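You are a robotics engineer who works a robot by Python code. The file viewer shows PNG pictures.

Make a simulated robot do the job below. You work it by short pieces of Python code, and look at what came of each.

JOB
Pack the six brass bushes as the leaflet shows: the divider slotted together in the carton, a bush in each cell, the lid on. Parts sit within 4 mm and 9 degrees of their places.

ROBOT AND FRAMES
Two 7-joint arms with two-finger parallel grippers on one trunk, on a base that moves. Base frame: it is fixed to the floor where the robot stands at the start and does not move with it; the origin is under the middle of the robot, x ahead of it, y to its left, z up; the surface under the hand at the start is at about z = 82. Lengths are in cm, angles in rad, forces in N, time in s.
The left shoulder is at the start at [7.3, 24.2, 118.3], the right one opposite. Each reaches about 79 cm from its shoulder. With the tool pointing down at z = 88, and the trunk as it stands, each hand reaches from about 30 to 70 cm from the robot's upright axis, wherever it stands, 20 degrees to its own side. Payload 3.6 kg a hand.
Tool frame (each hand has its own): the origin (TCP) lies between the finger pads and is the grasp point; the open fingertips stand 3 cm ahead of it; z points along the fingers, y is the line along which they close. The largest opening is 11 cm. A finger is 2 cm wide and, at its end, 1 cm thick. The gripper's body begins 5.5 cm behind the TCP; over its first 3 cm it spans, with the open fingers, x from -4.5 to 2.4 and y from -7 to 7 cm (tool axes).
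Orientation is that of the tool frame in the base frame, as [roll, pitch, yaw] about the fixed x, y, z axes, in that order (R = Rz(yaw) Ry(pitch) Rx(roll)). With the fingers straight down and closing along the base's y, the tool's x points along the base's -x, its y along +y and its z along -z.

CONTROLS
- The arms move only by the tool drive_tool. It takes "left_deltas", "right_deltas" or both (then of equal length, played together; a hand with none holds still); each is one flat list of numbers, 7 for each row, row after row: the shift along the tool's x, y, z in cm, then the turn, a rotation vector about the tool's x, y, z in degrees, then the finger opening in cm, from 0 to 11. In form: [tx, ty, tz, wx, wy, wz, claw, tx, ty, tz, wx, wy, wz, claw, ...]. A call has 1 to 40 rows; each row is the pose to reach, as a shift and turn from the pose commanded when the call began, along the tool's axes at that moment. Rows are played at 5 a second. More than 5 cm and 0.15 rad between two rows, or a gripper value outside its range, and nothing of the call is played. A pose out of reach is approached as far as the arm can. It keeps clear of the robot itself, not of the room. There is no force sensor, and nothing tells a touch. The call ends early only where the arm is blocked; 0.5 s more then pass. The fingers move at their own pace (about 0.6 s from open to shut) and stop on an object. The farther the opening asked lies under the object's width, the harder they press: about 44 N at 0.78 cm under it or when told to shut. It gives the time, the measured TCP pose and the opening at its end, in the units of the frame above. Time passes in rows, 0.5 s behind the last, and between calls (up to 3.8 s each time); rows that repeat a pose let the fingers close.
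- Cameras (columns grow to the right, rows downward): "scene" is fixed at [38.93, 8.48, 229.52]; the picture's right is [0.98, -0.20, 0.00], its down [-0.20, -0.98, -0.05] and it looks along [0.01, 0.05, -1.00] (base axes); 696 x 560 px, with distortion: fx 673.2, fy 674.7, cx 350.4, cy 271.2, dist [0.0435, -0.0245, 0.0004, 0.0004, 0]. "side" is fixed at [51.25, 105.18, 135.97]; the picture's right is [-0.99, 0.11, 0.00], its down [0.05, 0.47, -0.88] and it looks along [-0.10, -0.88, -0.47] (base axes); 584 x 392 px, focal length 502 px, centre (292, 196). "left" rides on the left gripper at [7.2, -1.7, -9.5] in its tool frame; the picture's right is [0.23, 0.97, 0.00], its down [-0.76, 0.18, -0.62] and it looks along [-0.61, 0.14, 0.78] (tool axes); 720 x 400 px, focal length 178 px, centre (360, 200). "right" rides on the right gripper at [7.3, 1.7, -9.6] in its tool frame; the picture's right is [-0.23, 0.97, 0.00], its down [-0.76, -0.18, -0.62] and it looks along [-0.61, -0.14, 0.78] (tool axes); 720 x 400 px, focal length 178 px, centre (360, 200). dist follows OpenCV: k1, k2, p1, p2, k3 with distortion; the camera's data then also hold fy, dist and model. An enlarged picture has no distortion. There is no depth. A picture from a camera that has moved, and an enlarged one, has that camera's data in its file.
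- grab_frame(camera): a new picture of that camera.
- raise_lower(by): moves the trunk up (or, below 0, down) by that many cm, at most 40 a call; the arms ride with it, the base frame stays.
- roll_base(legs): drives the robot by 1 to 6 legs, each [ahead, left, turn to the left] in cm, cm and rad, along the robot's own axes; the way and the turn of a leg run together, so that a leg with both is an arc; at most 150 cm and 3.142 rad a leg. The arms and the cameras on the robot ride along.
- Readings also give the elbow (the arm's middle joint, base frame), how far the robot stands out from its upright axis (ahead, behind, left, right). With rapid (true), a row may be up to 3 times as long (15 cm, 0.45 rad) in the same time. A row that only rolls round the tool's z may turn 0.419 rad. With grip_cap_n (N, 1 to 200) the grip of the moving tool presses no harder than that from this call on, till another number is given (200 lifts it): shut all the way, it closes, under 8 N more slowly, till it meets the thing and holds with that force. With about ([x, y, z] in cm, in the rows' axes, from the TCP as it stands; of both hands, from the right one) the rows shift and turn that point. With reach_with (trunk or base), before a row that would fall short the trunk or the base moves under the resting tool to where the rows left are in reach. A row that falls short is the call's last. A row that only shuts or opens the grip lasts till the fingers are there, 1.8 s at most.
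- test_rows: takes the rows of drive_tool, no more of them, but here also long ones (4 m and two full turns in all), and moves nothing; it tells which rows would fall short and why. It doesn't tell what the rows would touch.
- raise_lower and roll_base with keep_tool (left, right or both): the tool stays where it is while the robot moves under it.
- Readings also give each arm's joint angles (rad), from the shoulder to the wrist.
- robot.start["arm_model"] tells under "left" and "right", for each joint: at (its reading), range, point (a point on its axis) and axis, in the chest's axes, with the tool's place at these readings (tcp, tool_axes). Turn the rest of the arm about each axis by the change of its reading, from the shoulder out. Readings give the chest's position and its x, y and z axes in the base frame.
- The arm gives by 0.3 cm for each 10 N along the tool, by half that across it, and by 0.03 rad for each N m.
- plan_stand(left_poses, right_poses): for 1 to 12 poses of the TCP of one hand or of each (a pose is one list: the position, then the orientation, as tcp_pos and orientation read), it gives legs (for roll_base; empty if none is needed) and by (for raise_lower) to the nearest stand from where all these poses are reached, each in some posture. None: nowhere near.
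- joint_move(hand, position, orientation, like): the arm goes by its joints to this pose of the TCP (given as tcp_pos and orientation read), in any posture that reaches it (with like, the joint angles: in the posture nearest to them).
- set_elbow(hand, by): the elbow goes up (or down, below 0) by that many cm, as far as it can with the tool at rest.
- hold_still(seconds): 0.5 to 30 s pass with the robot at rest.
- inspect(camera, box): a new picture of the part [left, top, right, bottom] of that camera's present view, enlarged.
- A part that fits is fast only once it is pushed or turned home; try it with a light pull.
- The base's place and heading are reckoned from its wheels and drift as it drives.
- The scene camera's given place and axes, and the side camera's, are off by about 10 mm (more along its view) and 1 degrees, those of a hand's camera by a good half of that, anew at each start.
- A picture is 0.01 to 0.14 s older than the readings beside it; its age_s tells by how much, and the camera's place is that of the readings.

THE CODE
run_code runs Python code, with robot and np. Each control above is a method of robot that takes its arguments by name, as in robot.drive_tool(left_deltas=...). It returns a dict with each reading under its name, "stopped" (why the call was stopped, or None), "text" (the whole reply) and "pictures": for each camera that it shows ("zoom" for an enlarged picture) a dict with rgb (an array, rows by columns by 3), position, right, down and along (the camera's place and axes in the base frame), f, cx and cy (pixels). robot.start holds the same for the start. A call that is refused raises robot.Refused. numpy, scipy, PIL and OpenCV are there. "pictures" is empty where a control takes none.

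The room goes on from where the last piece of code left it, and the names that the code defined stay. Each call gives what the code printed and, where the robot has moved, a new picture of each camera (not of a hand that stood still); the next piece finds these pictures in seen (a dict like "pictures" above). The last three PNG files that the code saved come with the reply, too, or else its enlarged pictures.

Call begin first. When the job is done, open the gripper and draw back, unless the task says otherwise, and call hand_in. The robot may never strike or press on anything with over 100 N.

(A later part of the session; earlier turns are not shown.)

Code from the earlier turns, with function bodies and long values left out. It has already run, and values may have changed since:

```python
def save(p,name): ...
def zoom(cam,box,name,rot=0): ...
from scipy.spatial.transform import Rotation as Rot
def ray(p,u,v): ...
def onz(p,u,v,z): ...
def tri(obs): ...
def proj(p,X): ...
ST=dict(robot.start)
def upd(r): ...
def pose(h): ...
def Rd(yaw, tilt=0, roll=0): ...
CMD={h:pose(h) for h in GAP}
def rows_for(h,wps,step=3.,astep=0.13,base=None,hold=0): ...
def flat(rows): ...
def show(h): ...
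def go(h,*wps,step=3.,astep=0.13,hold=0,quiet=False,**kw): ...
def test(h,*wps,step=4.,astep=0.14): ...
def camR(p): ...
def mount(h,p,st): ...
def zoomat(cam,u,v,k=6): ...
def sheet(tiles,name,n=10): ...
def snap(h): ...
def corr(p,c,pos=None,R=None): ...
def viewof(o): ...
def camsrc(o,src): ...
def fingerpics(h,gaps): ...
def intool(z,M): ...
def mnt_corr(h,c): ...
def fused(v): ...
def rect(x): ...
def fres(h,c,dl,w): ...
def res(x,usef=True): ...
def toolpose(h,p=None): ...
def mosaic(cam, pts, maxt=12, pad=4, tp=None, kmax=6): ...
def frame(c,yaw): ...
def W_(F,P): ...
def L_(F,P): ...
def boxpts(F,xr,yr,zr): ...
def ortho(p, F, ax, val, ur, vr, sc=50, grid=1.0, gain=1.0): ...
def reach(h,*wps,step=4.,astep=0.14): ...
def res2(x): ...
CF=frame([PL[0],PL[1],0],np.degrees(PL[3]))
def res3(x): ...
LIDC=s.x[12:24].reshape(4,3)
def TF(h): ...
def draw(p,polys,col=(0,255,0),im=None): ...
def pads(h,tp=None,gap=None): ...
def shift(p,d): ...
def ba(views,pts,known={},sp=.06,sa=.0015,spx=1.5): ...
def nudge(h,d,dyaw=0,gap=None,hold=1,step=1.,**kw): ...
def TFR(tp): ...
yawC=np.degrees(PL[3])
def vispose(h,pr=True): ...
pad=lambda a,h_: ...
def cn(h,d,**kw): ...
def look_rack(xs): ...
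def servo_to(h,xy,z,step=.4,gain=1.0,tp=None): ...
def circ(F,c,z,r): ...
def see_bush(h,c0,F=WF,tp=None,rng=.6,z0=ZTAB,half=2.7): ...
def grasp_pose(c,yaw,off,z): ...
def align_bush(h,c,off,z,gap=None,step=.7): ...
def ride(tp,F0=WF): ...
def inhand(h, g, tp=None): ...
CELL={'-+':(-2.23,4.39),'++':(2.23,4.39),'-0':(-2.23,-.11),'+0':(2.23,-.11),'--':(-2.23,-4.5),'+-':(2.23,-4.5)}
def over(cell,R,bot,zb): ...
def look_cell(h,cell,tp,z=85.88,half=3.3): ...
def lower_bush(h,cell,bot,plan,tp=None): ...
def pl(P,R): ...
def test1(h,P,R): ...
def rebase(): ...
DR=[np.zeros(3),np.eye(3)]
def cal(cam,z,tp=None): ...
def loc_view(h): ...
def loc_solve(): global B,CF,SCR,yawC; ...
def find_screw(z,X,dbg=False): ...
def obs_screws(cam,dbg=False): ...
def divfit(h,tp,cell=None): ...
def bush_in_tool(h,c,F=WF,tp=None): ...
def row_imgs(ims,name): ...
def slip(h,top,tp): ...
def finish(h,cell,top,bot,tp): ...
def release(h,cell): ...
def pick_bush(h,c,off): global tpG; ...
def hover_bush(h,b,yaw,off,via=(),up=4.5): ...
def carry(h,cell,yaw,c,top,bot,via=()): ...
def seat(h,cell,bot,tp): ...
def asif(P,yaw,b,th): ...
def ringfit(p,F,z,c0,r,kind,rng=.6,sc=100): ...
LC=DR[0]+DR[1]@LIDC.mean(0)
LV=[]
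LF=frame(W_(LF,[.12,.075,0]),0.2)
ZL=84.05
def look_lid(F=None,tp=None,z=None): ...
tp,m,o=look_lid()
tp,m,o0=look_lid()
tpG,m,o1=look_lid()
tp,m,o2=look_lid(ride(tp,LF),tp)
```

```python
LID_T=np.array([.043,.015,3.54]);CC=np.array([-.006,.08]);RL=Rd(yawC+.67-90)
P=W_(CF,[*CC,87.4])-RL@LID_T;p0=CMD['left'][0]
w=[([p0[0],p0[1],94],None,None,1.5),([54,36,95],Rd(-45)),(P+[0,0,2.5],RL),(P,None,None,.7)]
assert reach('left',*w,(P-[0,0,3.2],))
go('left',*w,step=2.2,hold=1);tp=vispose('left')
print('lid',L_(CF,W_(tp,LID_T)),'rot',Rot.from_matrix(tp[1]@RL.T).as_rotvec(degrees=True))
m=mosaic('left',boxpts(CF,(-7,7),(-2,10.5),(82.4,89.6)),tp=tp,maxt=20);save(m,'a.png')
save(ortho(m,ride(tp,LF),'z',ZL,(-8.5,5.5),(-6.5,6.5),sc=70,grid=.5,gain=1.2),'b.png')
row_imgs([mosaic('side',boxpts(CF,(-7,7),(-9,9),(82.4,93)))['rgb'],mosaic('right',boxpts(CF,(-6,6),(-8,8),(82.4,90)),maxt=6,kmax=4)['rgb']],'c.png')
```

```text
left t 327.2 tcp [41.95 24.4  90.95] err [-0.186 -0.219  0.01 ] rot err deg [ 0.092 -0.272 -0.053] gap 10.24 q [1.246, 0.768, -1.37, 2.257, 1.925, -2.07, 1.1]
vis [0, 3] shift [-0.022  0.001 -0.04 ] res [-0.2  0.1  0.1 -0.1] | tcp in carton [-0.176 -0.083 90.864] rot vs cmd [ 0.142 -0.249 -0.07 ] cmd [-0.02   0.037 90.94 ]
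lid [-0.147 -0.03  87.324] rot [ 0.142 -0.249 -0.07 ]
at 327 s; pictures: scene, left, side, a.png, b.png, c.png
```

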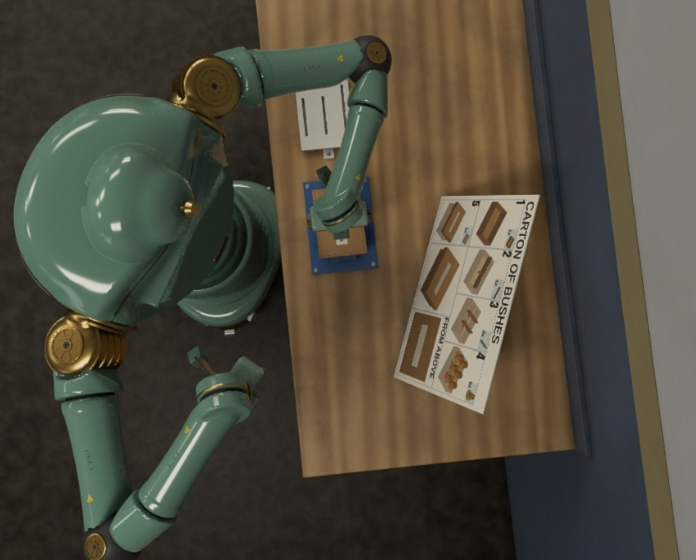

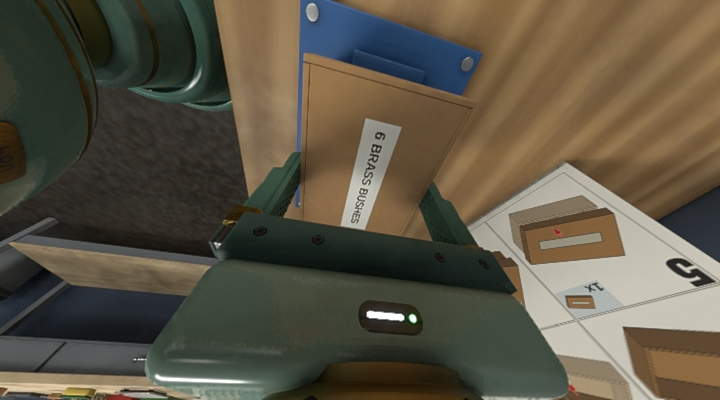

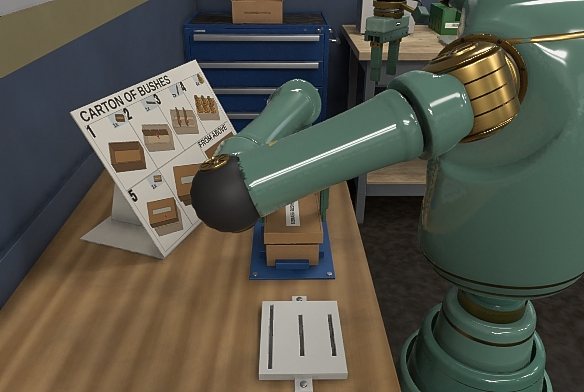

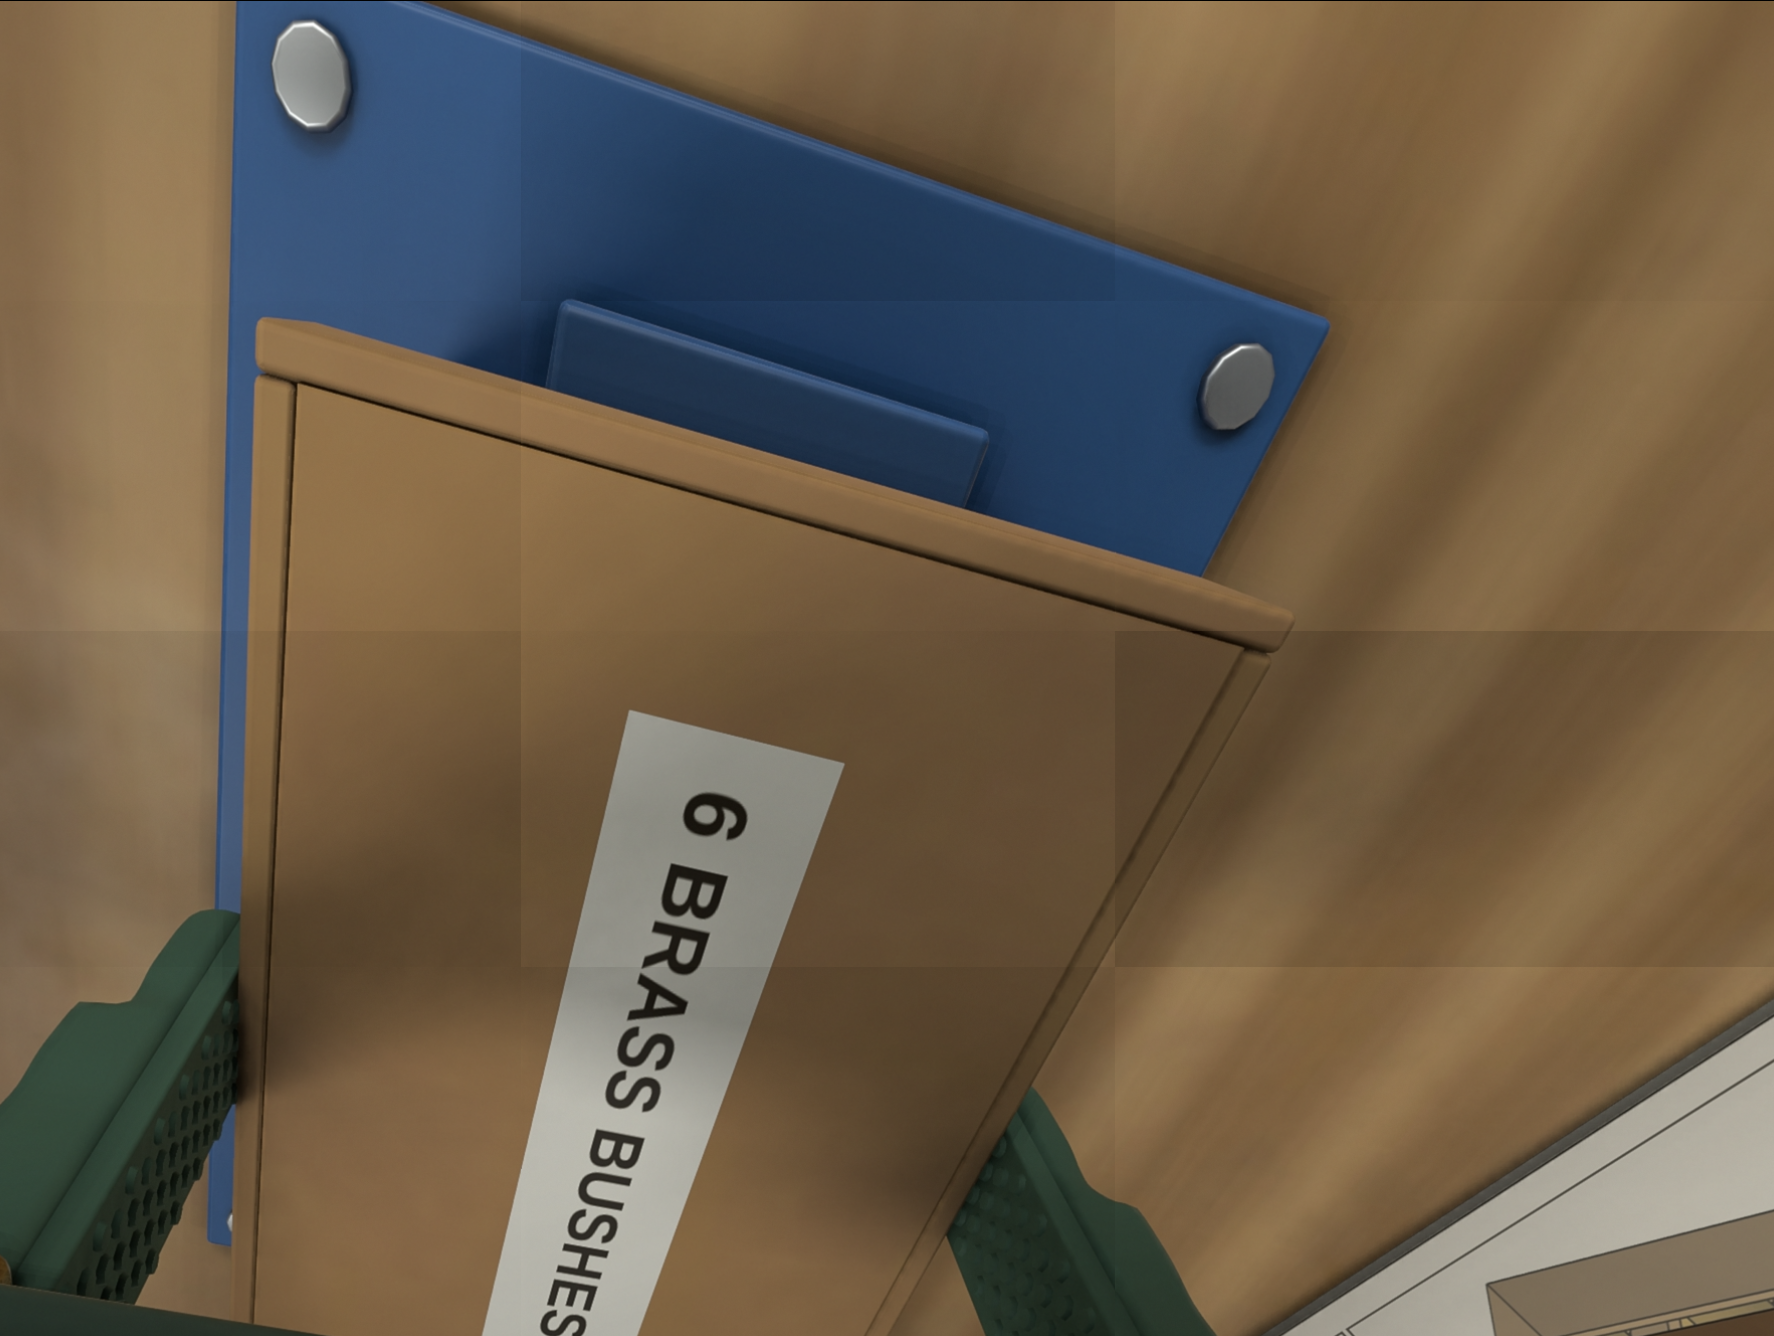

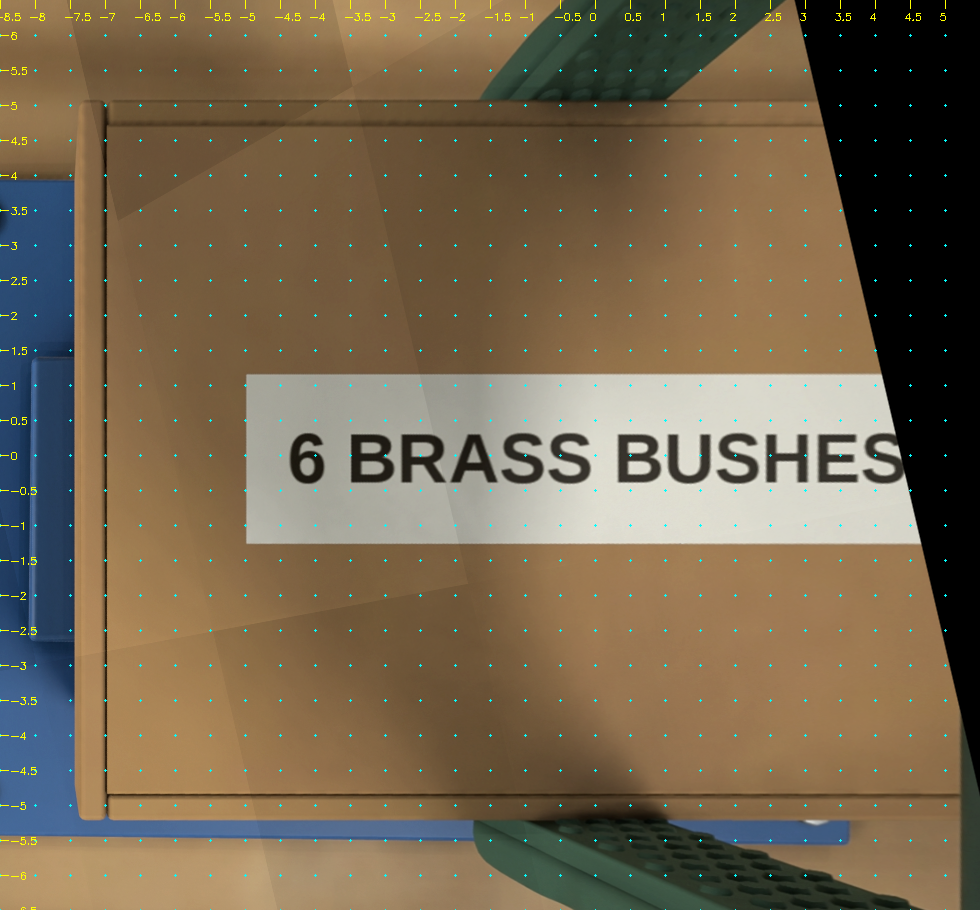

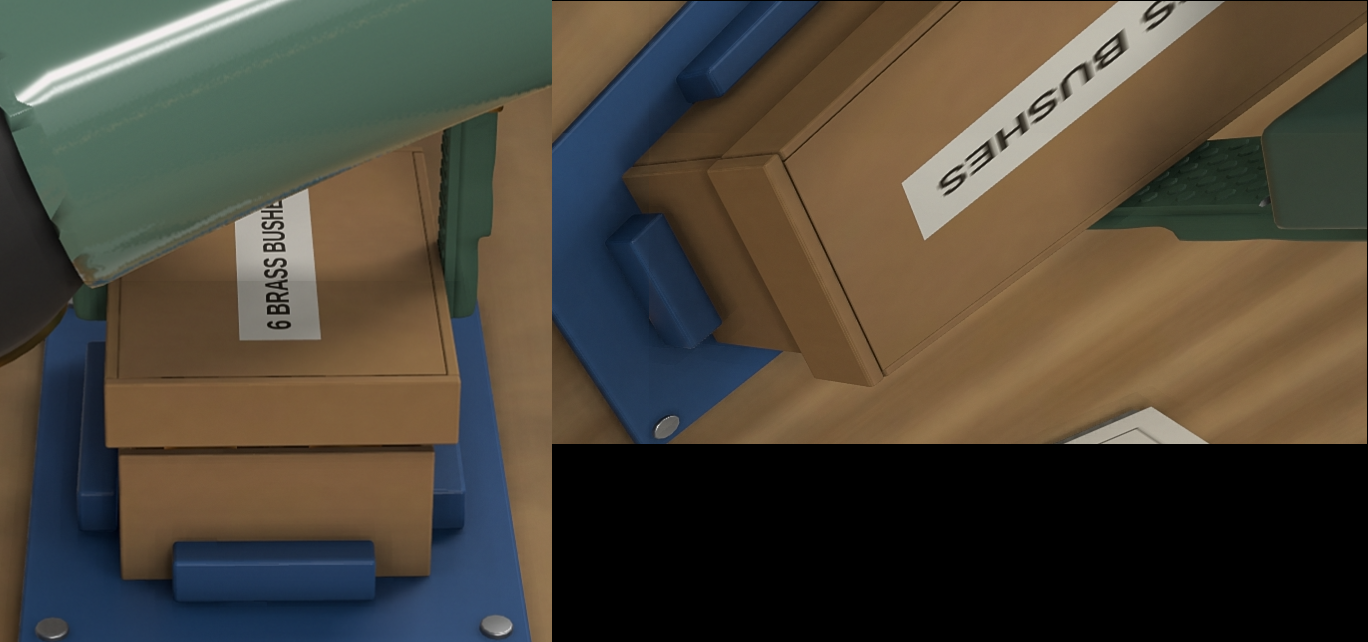

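```python
CELL['lid']=CC
go('left',(None,Rot.from_rotvec([-.12,.22,.05],degrees=True).as_matrix()@CMD['left'][1]),hold=0,quiet=True)
tp=lower_bush('left','lid',LID_T,[(87.2,1,.3)])
for k in range(3):
    if np.abs(L_(CF,W_(tp,LID_T))[:2]-CC).max()>.05: tp=lower_bush('left','lid',LID_T,[(87.2-.04*(k+1),.7,.3)],tp)
print('rot',Rot.from_matrix(tp[1]@RL.T).as_rotvec(degrees=True))
s1=mosaic('side',boxpts(CF,(-7,7),(-2,9),(82.4,90)))['rgb']
tp=lower_bush('left','lid',LID_T,[(86.55,.3,.15),(86.1,.3,.15)],tp)
s2=mosaic('side',boxpts(CF,(-7,7),(-2,9),(82.4,90)))['rgb'];row_imgs([s1,s2],'c.png')
m=mosaic('left',boxpts(CF,(-6,6),(-2,8),(87,89)),tp=tp,maxt=16);save(ortho(m,ride(tp,LF),'z',ZL,(-8.5,5.5),(-6.5,6.5),sc=70,grid=.5,gain=1.2),'b.png')
```

```text
aim z 87.20 bottom [ 0.059  0.101 87.141] off [0.065 0.021] gap 10.24
aim z 87.16 bottom [-0.016  0.123 87.104] off [-0.01   0.043] gap 10.24
rot [-0.041  0.252  0.015]
aim z 86.55 bottom [-0.022  0.122 86.487] off [-0.016  0.042] gap 10.24
aim z 86.10 bottom [-0.031  0.064 86.091] off [-0.025 -0.016] gap 10.24
at 332 s; pictures: scene, left, side, c.png, b.png
```

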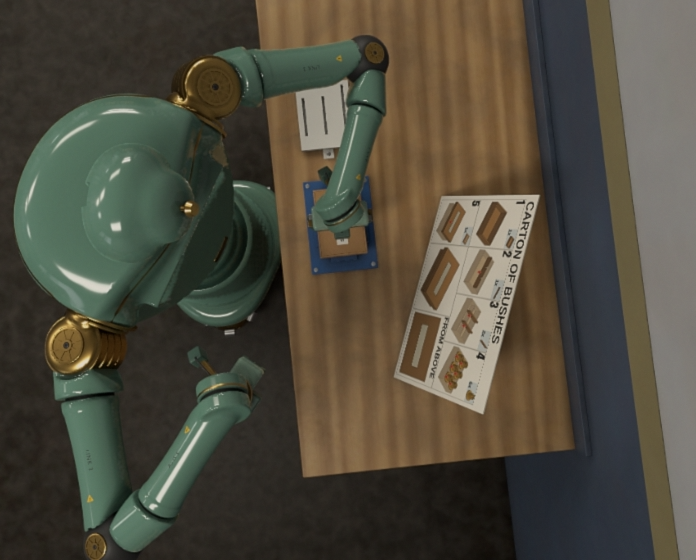

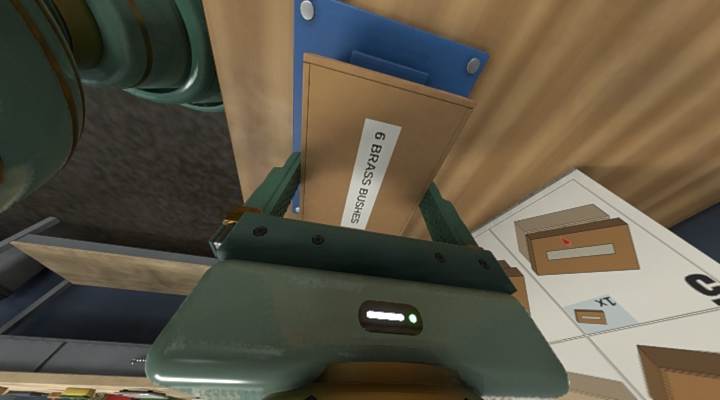

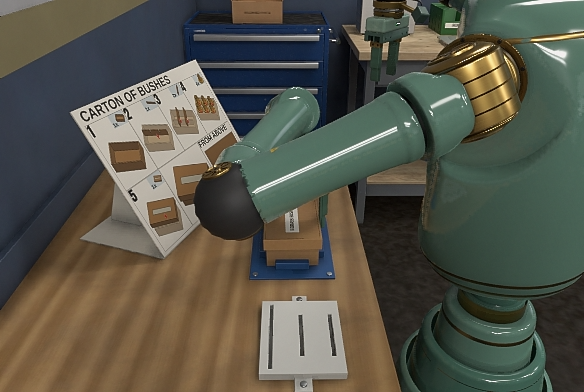

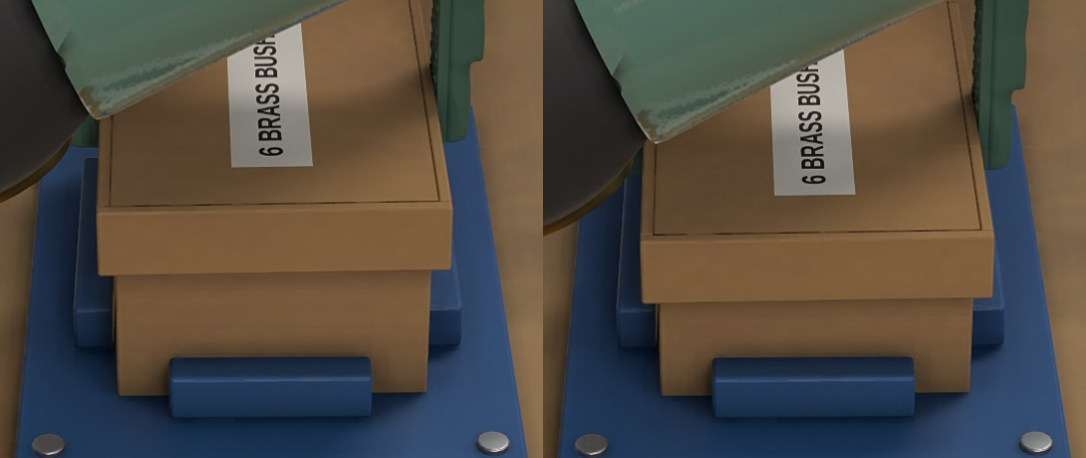

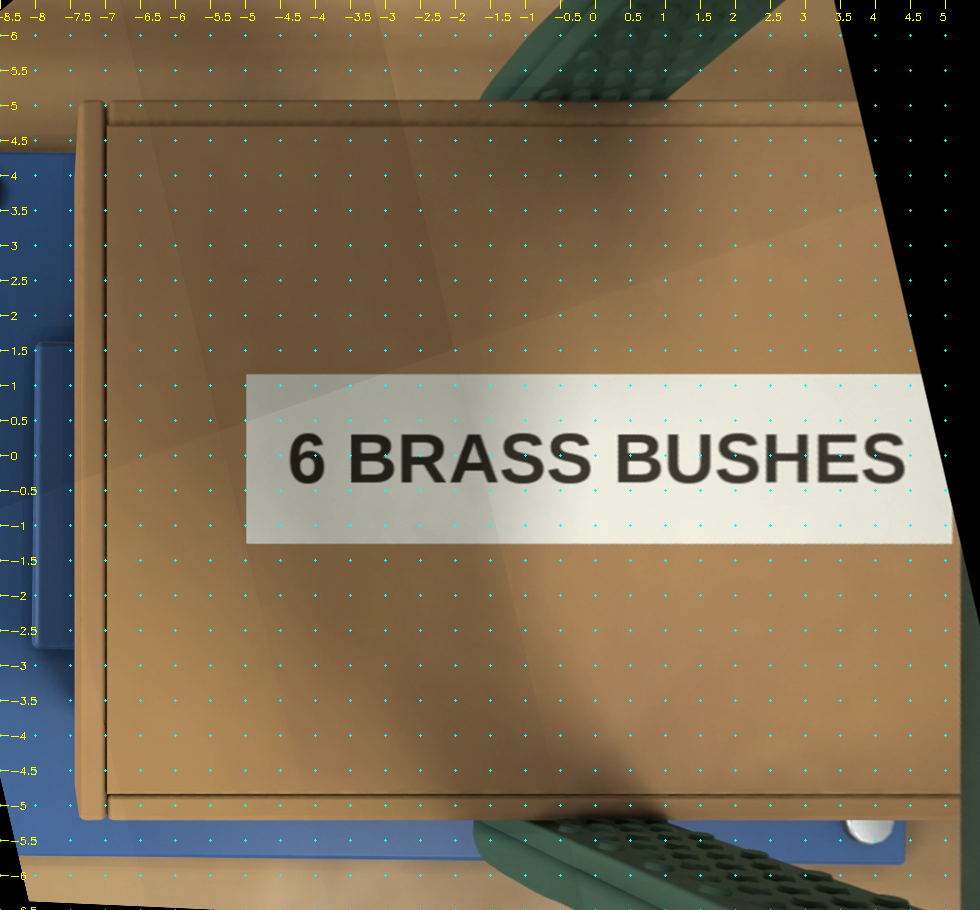

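```python
tp=lower_bush('left','lid',LID_T,[(85.5,.3,.2),(85.1,0,.15),(84.85,0,.15),(84.55,0,.15)],tp)
s2=mosaic('side',boxpts(CF,(-7,7),(-2,9),(82.4,90)))['rgb']
row_imgs([s2,mosaic('right',boxpts(CF,(-6,6),(-8,8),(82.4,88)),maxt=6,kmax=4)['rgb']],'c.png')
m=mosaic('left',boxpts(CF,(-6,6),(-2,8),(86.5,88)),tp=tp,maxt=16);save(ortho(m,ride(tp,LF),'z',ZL,(-8.5,5.5),(-6.5,6.5),sc=70,grid=.5,gain=1.2),'b.png')
```

```text
aim z 85.50 bottom [-0.036  0.094 85.444] off [-0.03   0.014] gap 10.24
aim z 85.10 bottom [-0.015  0.046 85.027] off [-0.009 -0.034] gap 10.24
aim z 84.85 bottom [-0.031  0.018 85.061] off [-0.025 -0.062] gap 10.24
aim z 84.55 bottom [-0.026  0.019 85.025] off [-0.02  -0.061] gap 10.24
resisted
at 335 s; pictures: scene, left, side, c.png, b.png
```

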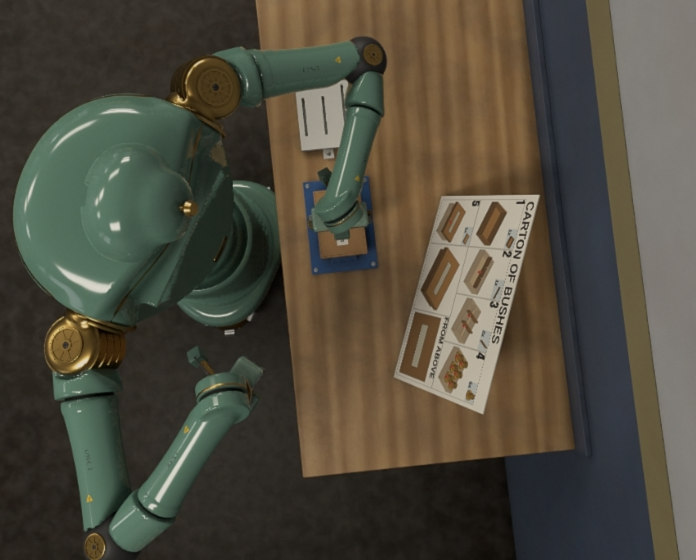

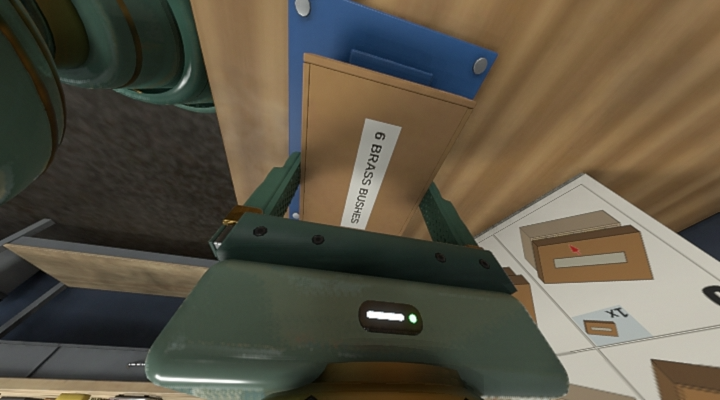

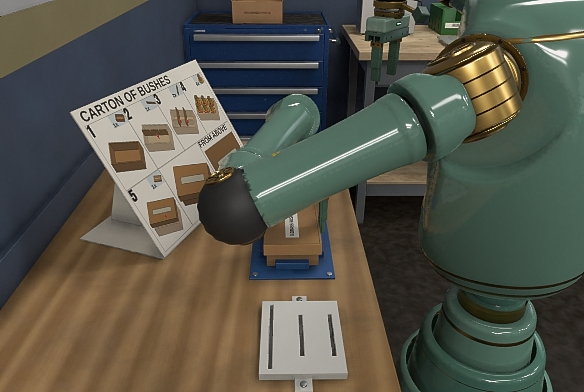

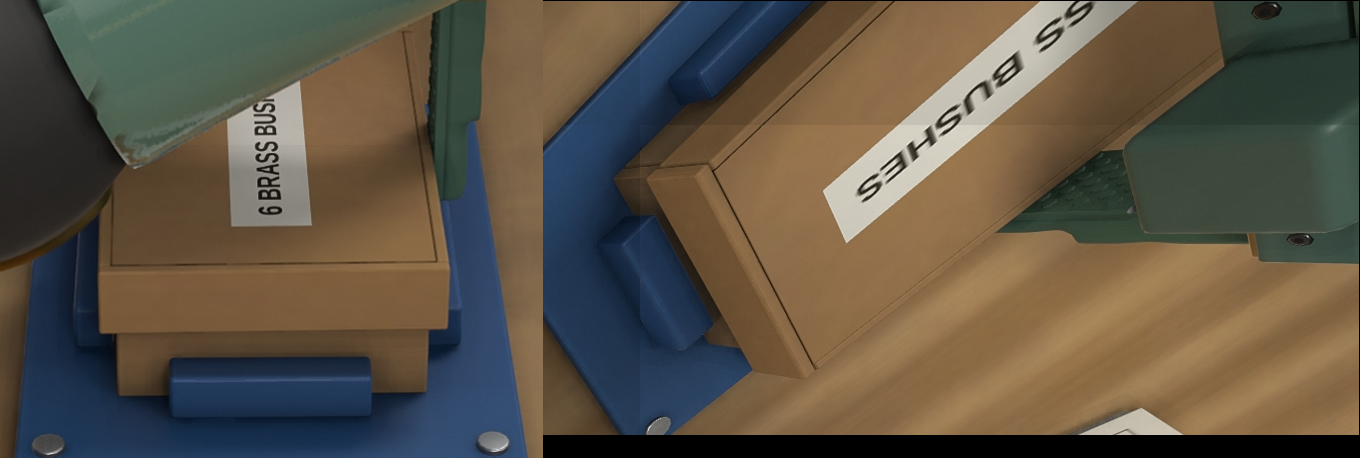

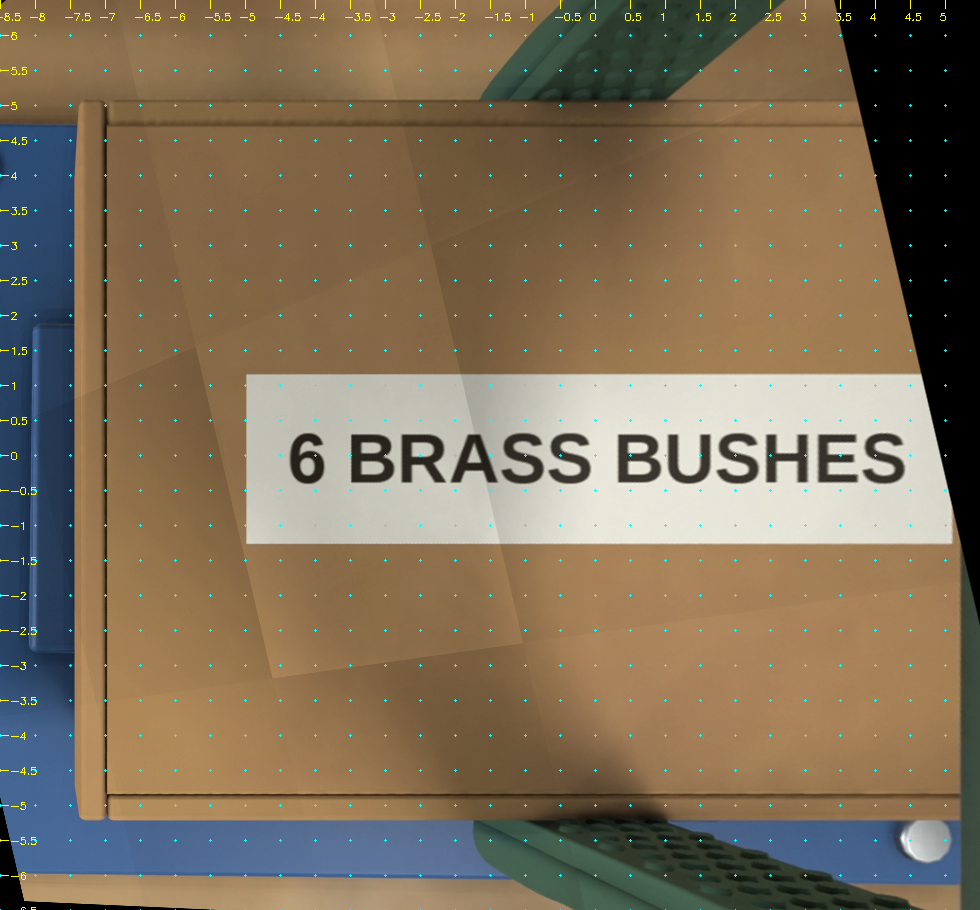

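```python
cn('left',[0,0,.45],step=.25,hold=0,quiet=True)
cn('left',[0,0,0],gap=11,hold=2)
cn('left',[0,0,3.6],step=.7,hold=0,quiet=True)
cn('left',[0,0,0],gap=1.0,hold=4)
cn('left',[0,0,-1.6],step=.5);tp=vispose('left')
cn('left',[0,0,(90.18-.65)-tp[0][2]],step=.2,hold=3);tp=vispose('left');print('fingertips at',tp[0][2]-3)
cn('left',[0,0,7],step=1.0,hold=0,quiet=True)
MV=[]
for P,y_ in[([1,-1,97],-90),([6,0,96],-20)]:
    w=(W_(CF,P),Rd(yawC+y_),11)
    assert reach('left',w);go('left',w,hold=1,quiet=True);tp=vispose('left');MV.append(mosaic('left',boxpts(CF,(-5.8,5.8),(-8,8),(84,87.3)),tp=tp))
save(np.hstack([ortho(m,CF,'z',87.18,(-5.8,5.8),(-8,8),sc=65,grid=.5,gain=1.2) for m in MV]),'a.png')
```

```text
left t 337.0 tcp [42.19 24.55 88.56] err [-0.076 -0.138  0.02 ] rot err deg [ 0.128 -0.129 -0.16 ] gap 11.0 q [1.178, 0.771, -1.372, 2.227, 1.831, -2.03, 1.044]
left t 344.6 tcp [42.2  24.59 92.16] err [-0.066 -0.098  0.02 ] rot err deg [ 0.214  0.209 -0.045] gap 1.01 q [1.274, 0.78, -1.353, 2.265, 1.977, -2.08, 1.105]
left t 346.0 tcp [42.22 24.55 90.52] err [-0.046 -0.138 -0.02 ] rot err deg [0.152 0.156 0.012] gap 1.01 q [1.227, 0.778, -1.356, 2.248, 1.913, -2.059, 1.073]
vis [0, 3] shift [-0.006  0.008 -0.029] res [-0.2  0.1  0.1 -0.2] | tcp in carton [ 0.019  0.04  90.433] rot vs cmd [ 0.213  0.134 -0.059] cmd [ 0.102  0.118 90.54 ]
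left t 347.6 tcp [42.21 24.51 90.26] err [-0.056 -0.178  0.623] rot err deg [ 0.06  -0.249  0.012] gap 1.03 q [1.22, 0.775, -1.36, 2.244, 1.899, -2.058, 1.072]
vis [0, 3] shift [ 0.049  0.051 -0.039] res [-0.2  0.   0.3 -0.2] | tcp in carton [ 0.025  0.036 90.235] rot vs cmd [ 0.066 -0.253 -0.047] cmd [ 0.102  0.118 89.637]
fingertips at 87.23452575571051
vis [0] shift [-0.012  0.096  0.   ] res [-0.  -0.2] | tcp in carton [ 0.895 -1.132 96.943] rot vs cmd [0.048 0.066 0.018] cmd [ 1. -1. 97.]
vis [2] shift [-0.017 -0.024  0.012] res [-0.1 -0. ] | tcp in carton [ 5.838 -0.123 96.035] rot vs cmd [0.279 0.001 0.052] cmd [ 6.  0. 96.]
at 353 s; pictures: scene, left, side, a.png
```

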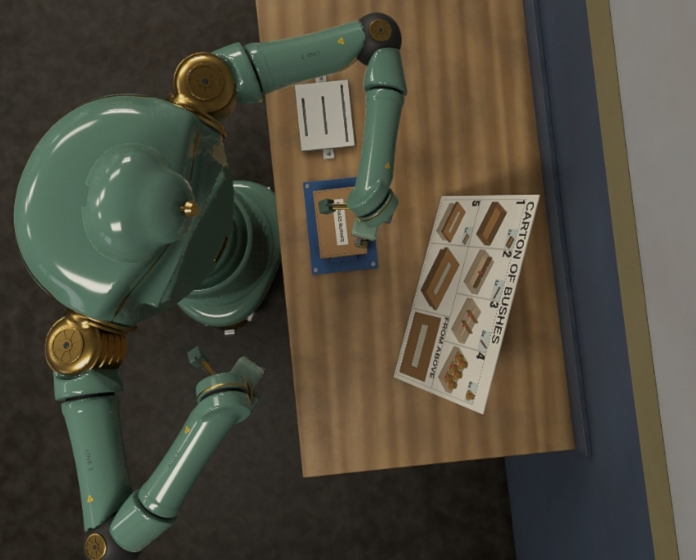

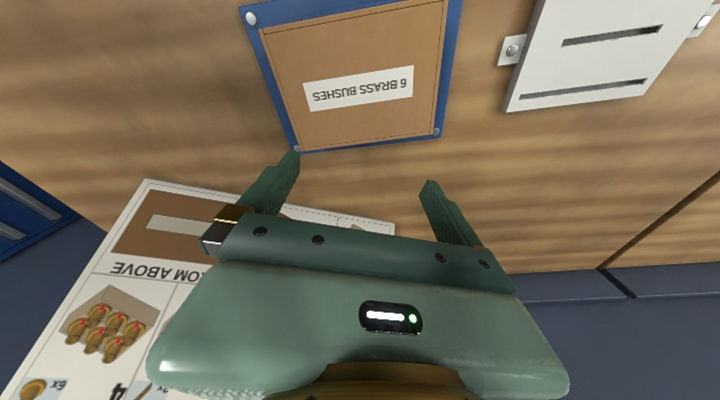

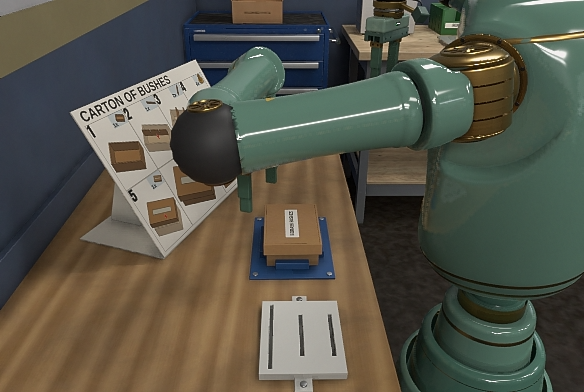

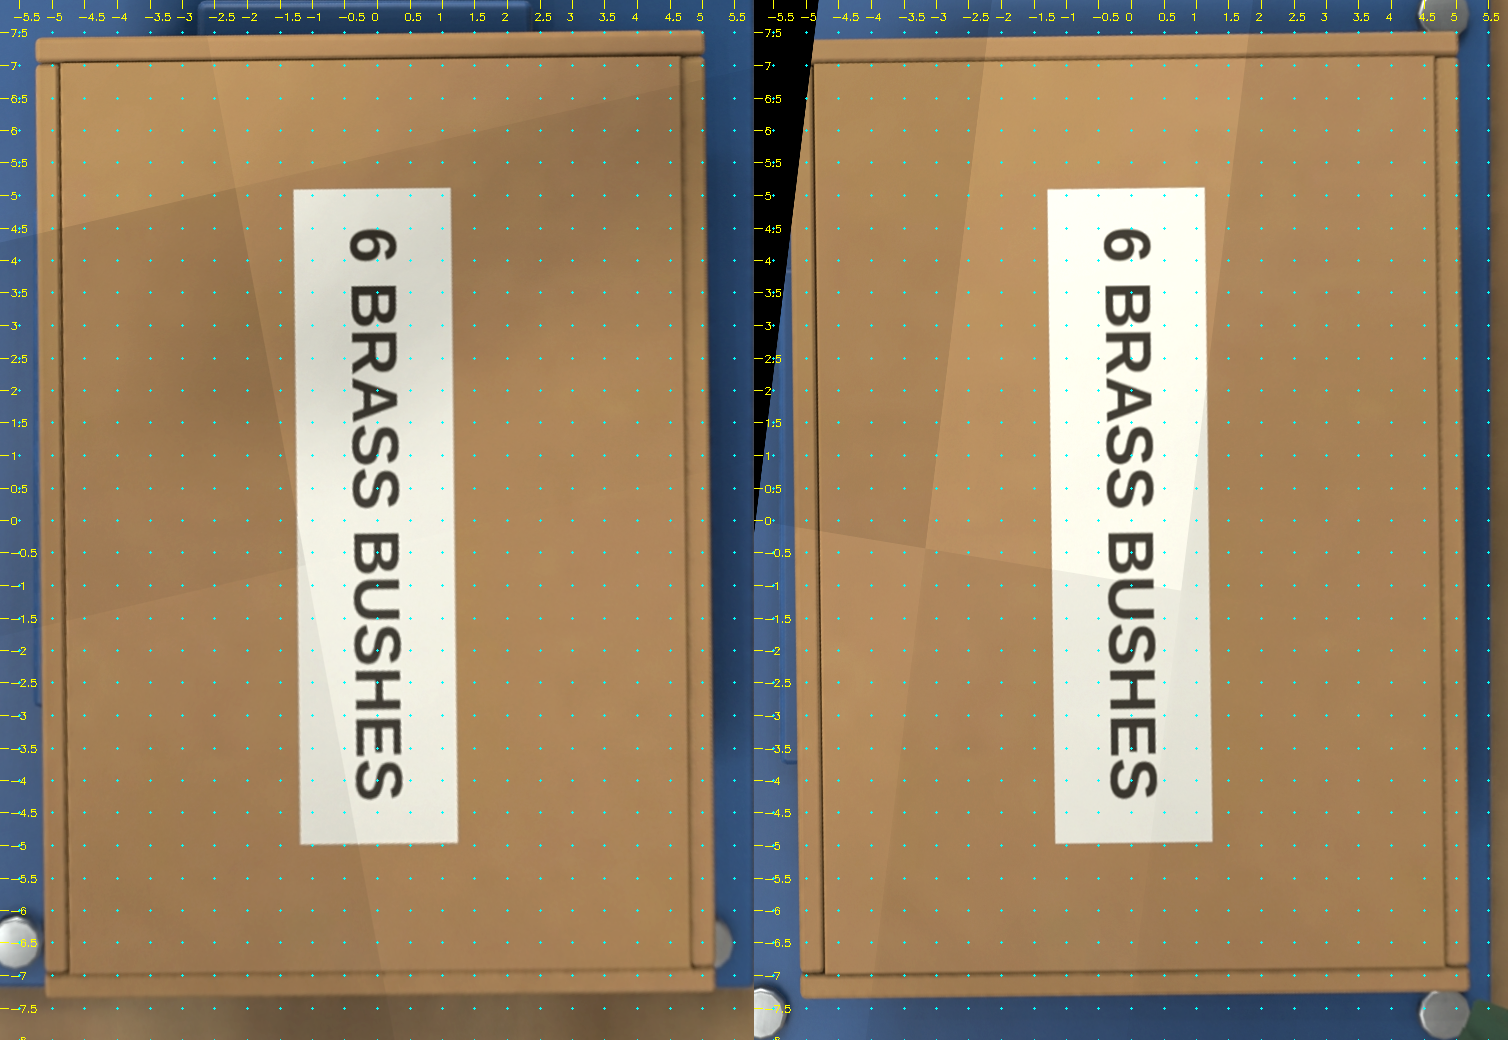

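```python
go('left',([52,30,104],Rd(-30)),([52,44,110],Rd(-35),11),quiet=True)
go('right',(None,None,11),hold=2,quiet=True)
upd(robot.hold_still(seconds=2))
zoom('side',[235,180,355,295],'a.png');zoom('scene',[280,160,560,430],'b.png')
print(ST['left_tcp_pos'],ST['left_finger_gap'],ST['right_tcp_pos'],ST['right_finger_gap'])
```

```text
[51.61, 43.96, 110.03] 10.97 [18.36, -3.67, 109.96] 11.01
at 359 s; pictures: scene, right, left, side, a.png, b.png
```

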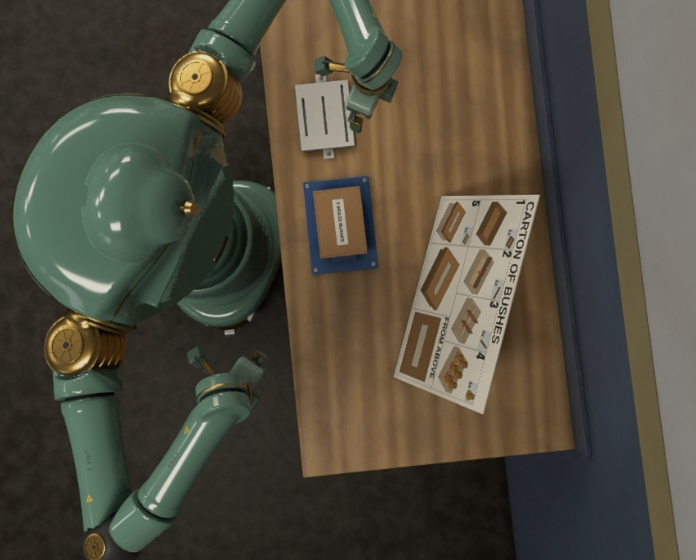

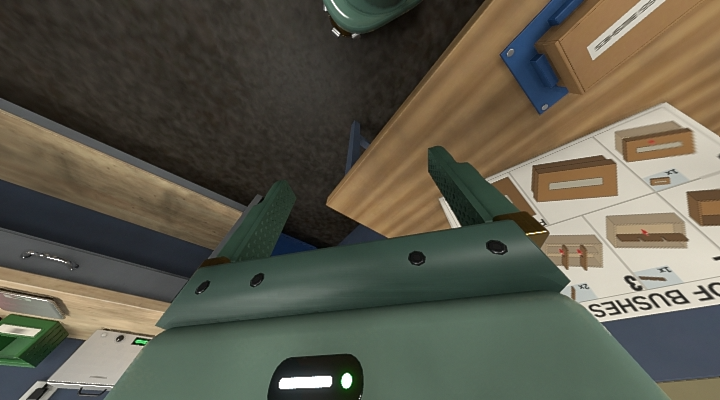

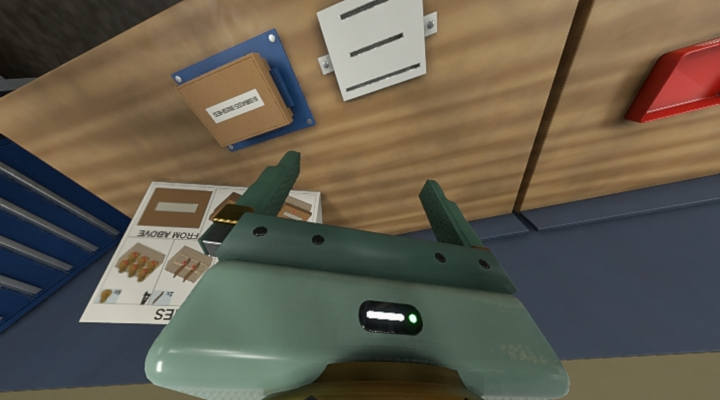

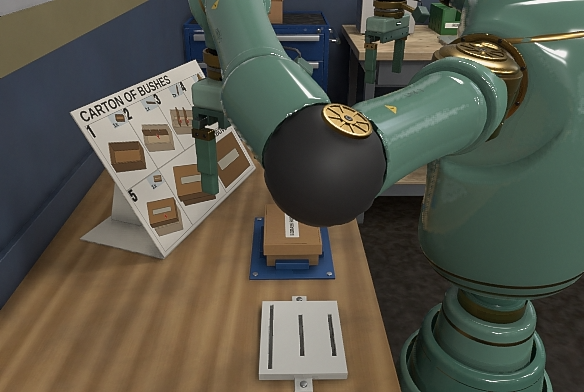

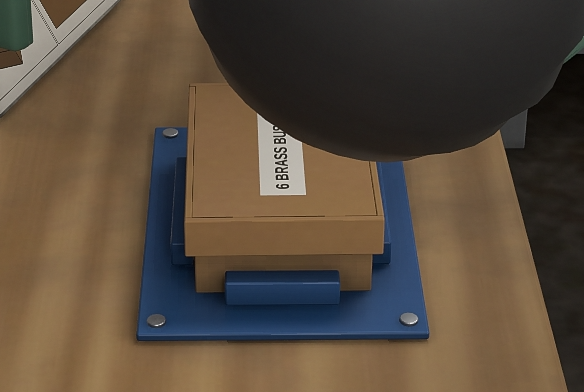

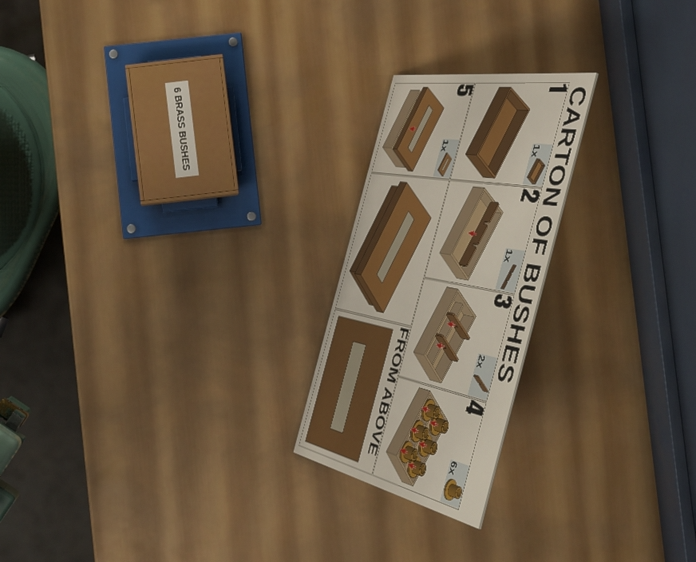

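Request:
hand_in()

```text
Handed in.
```

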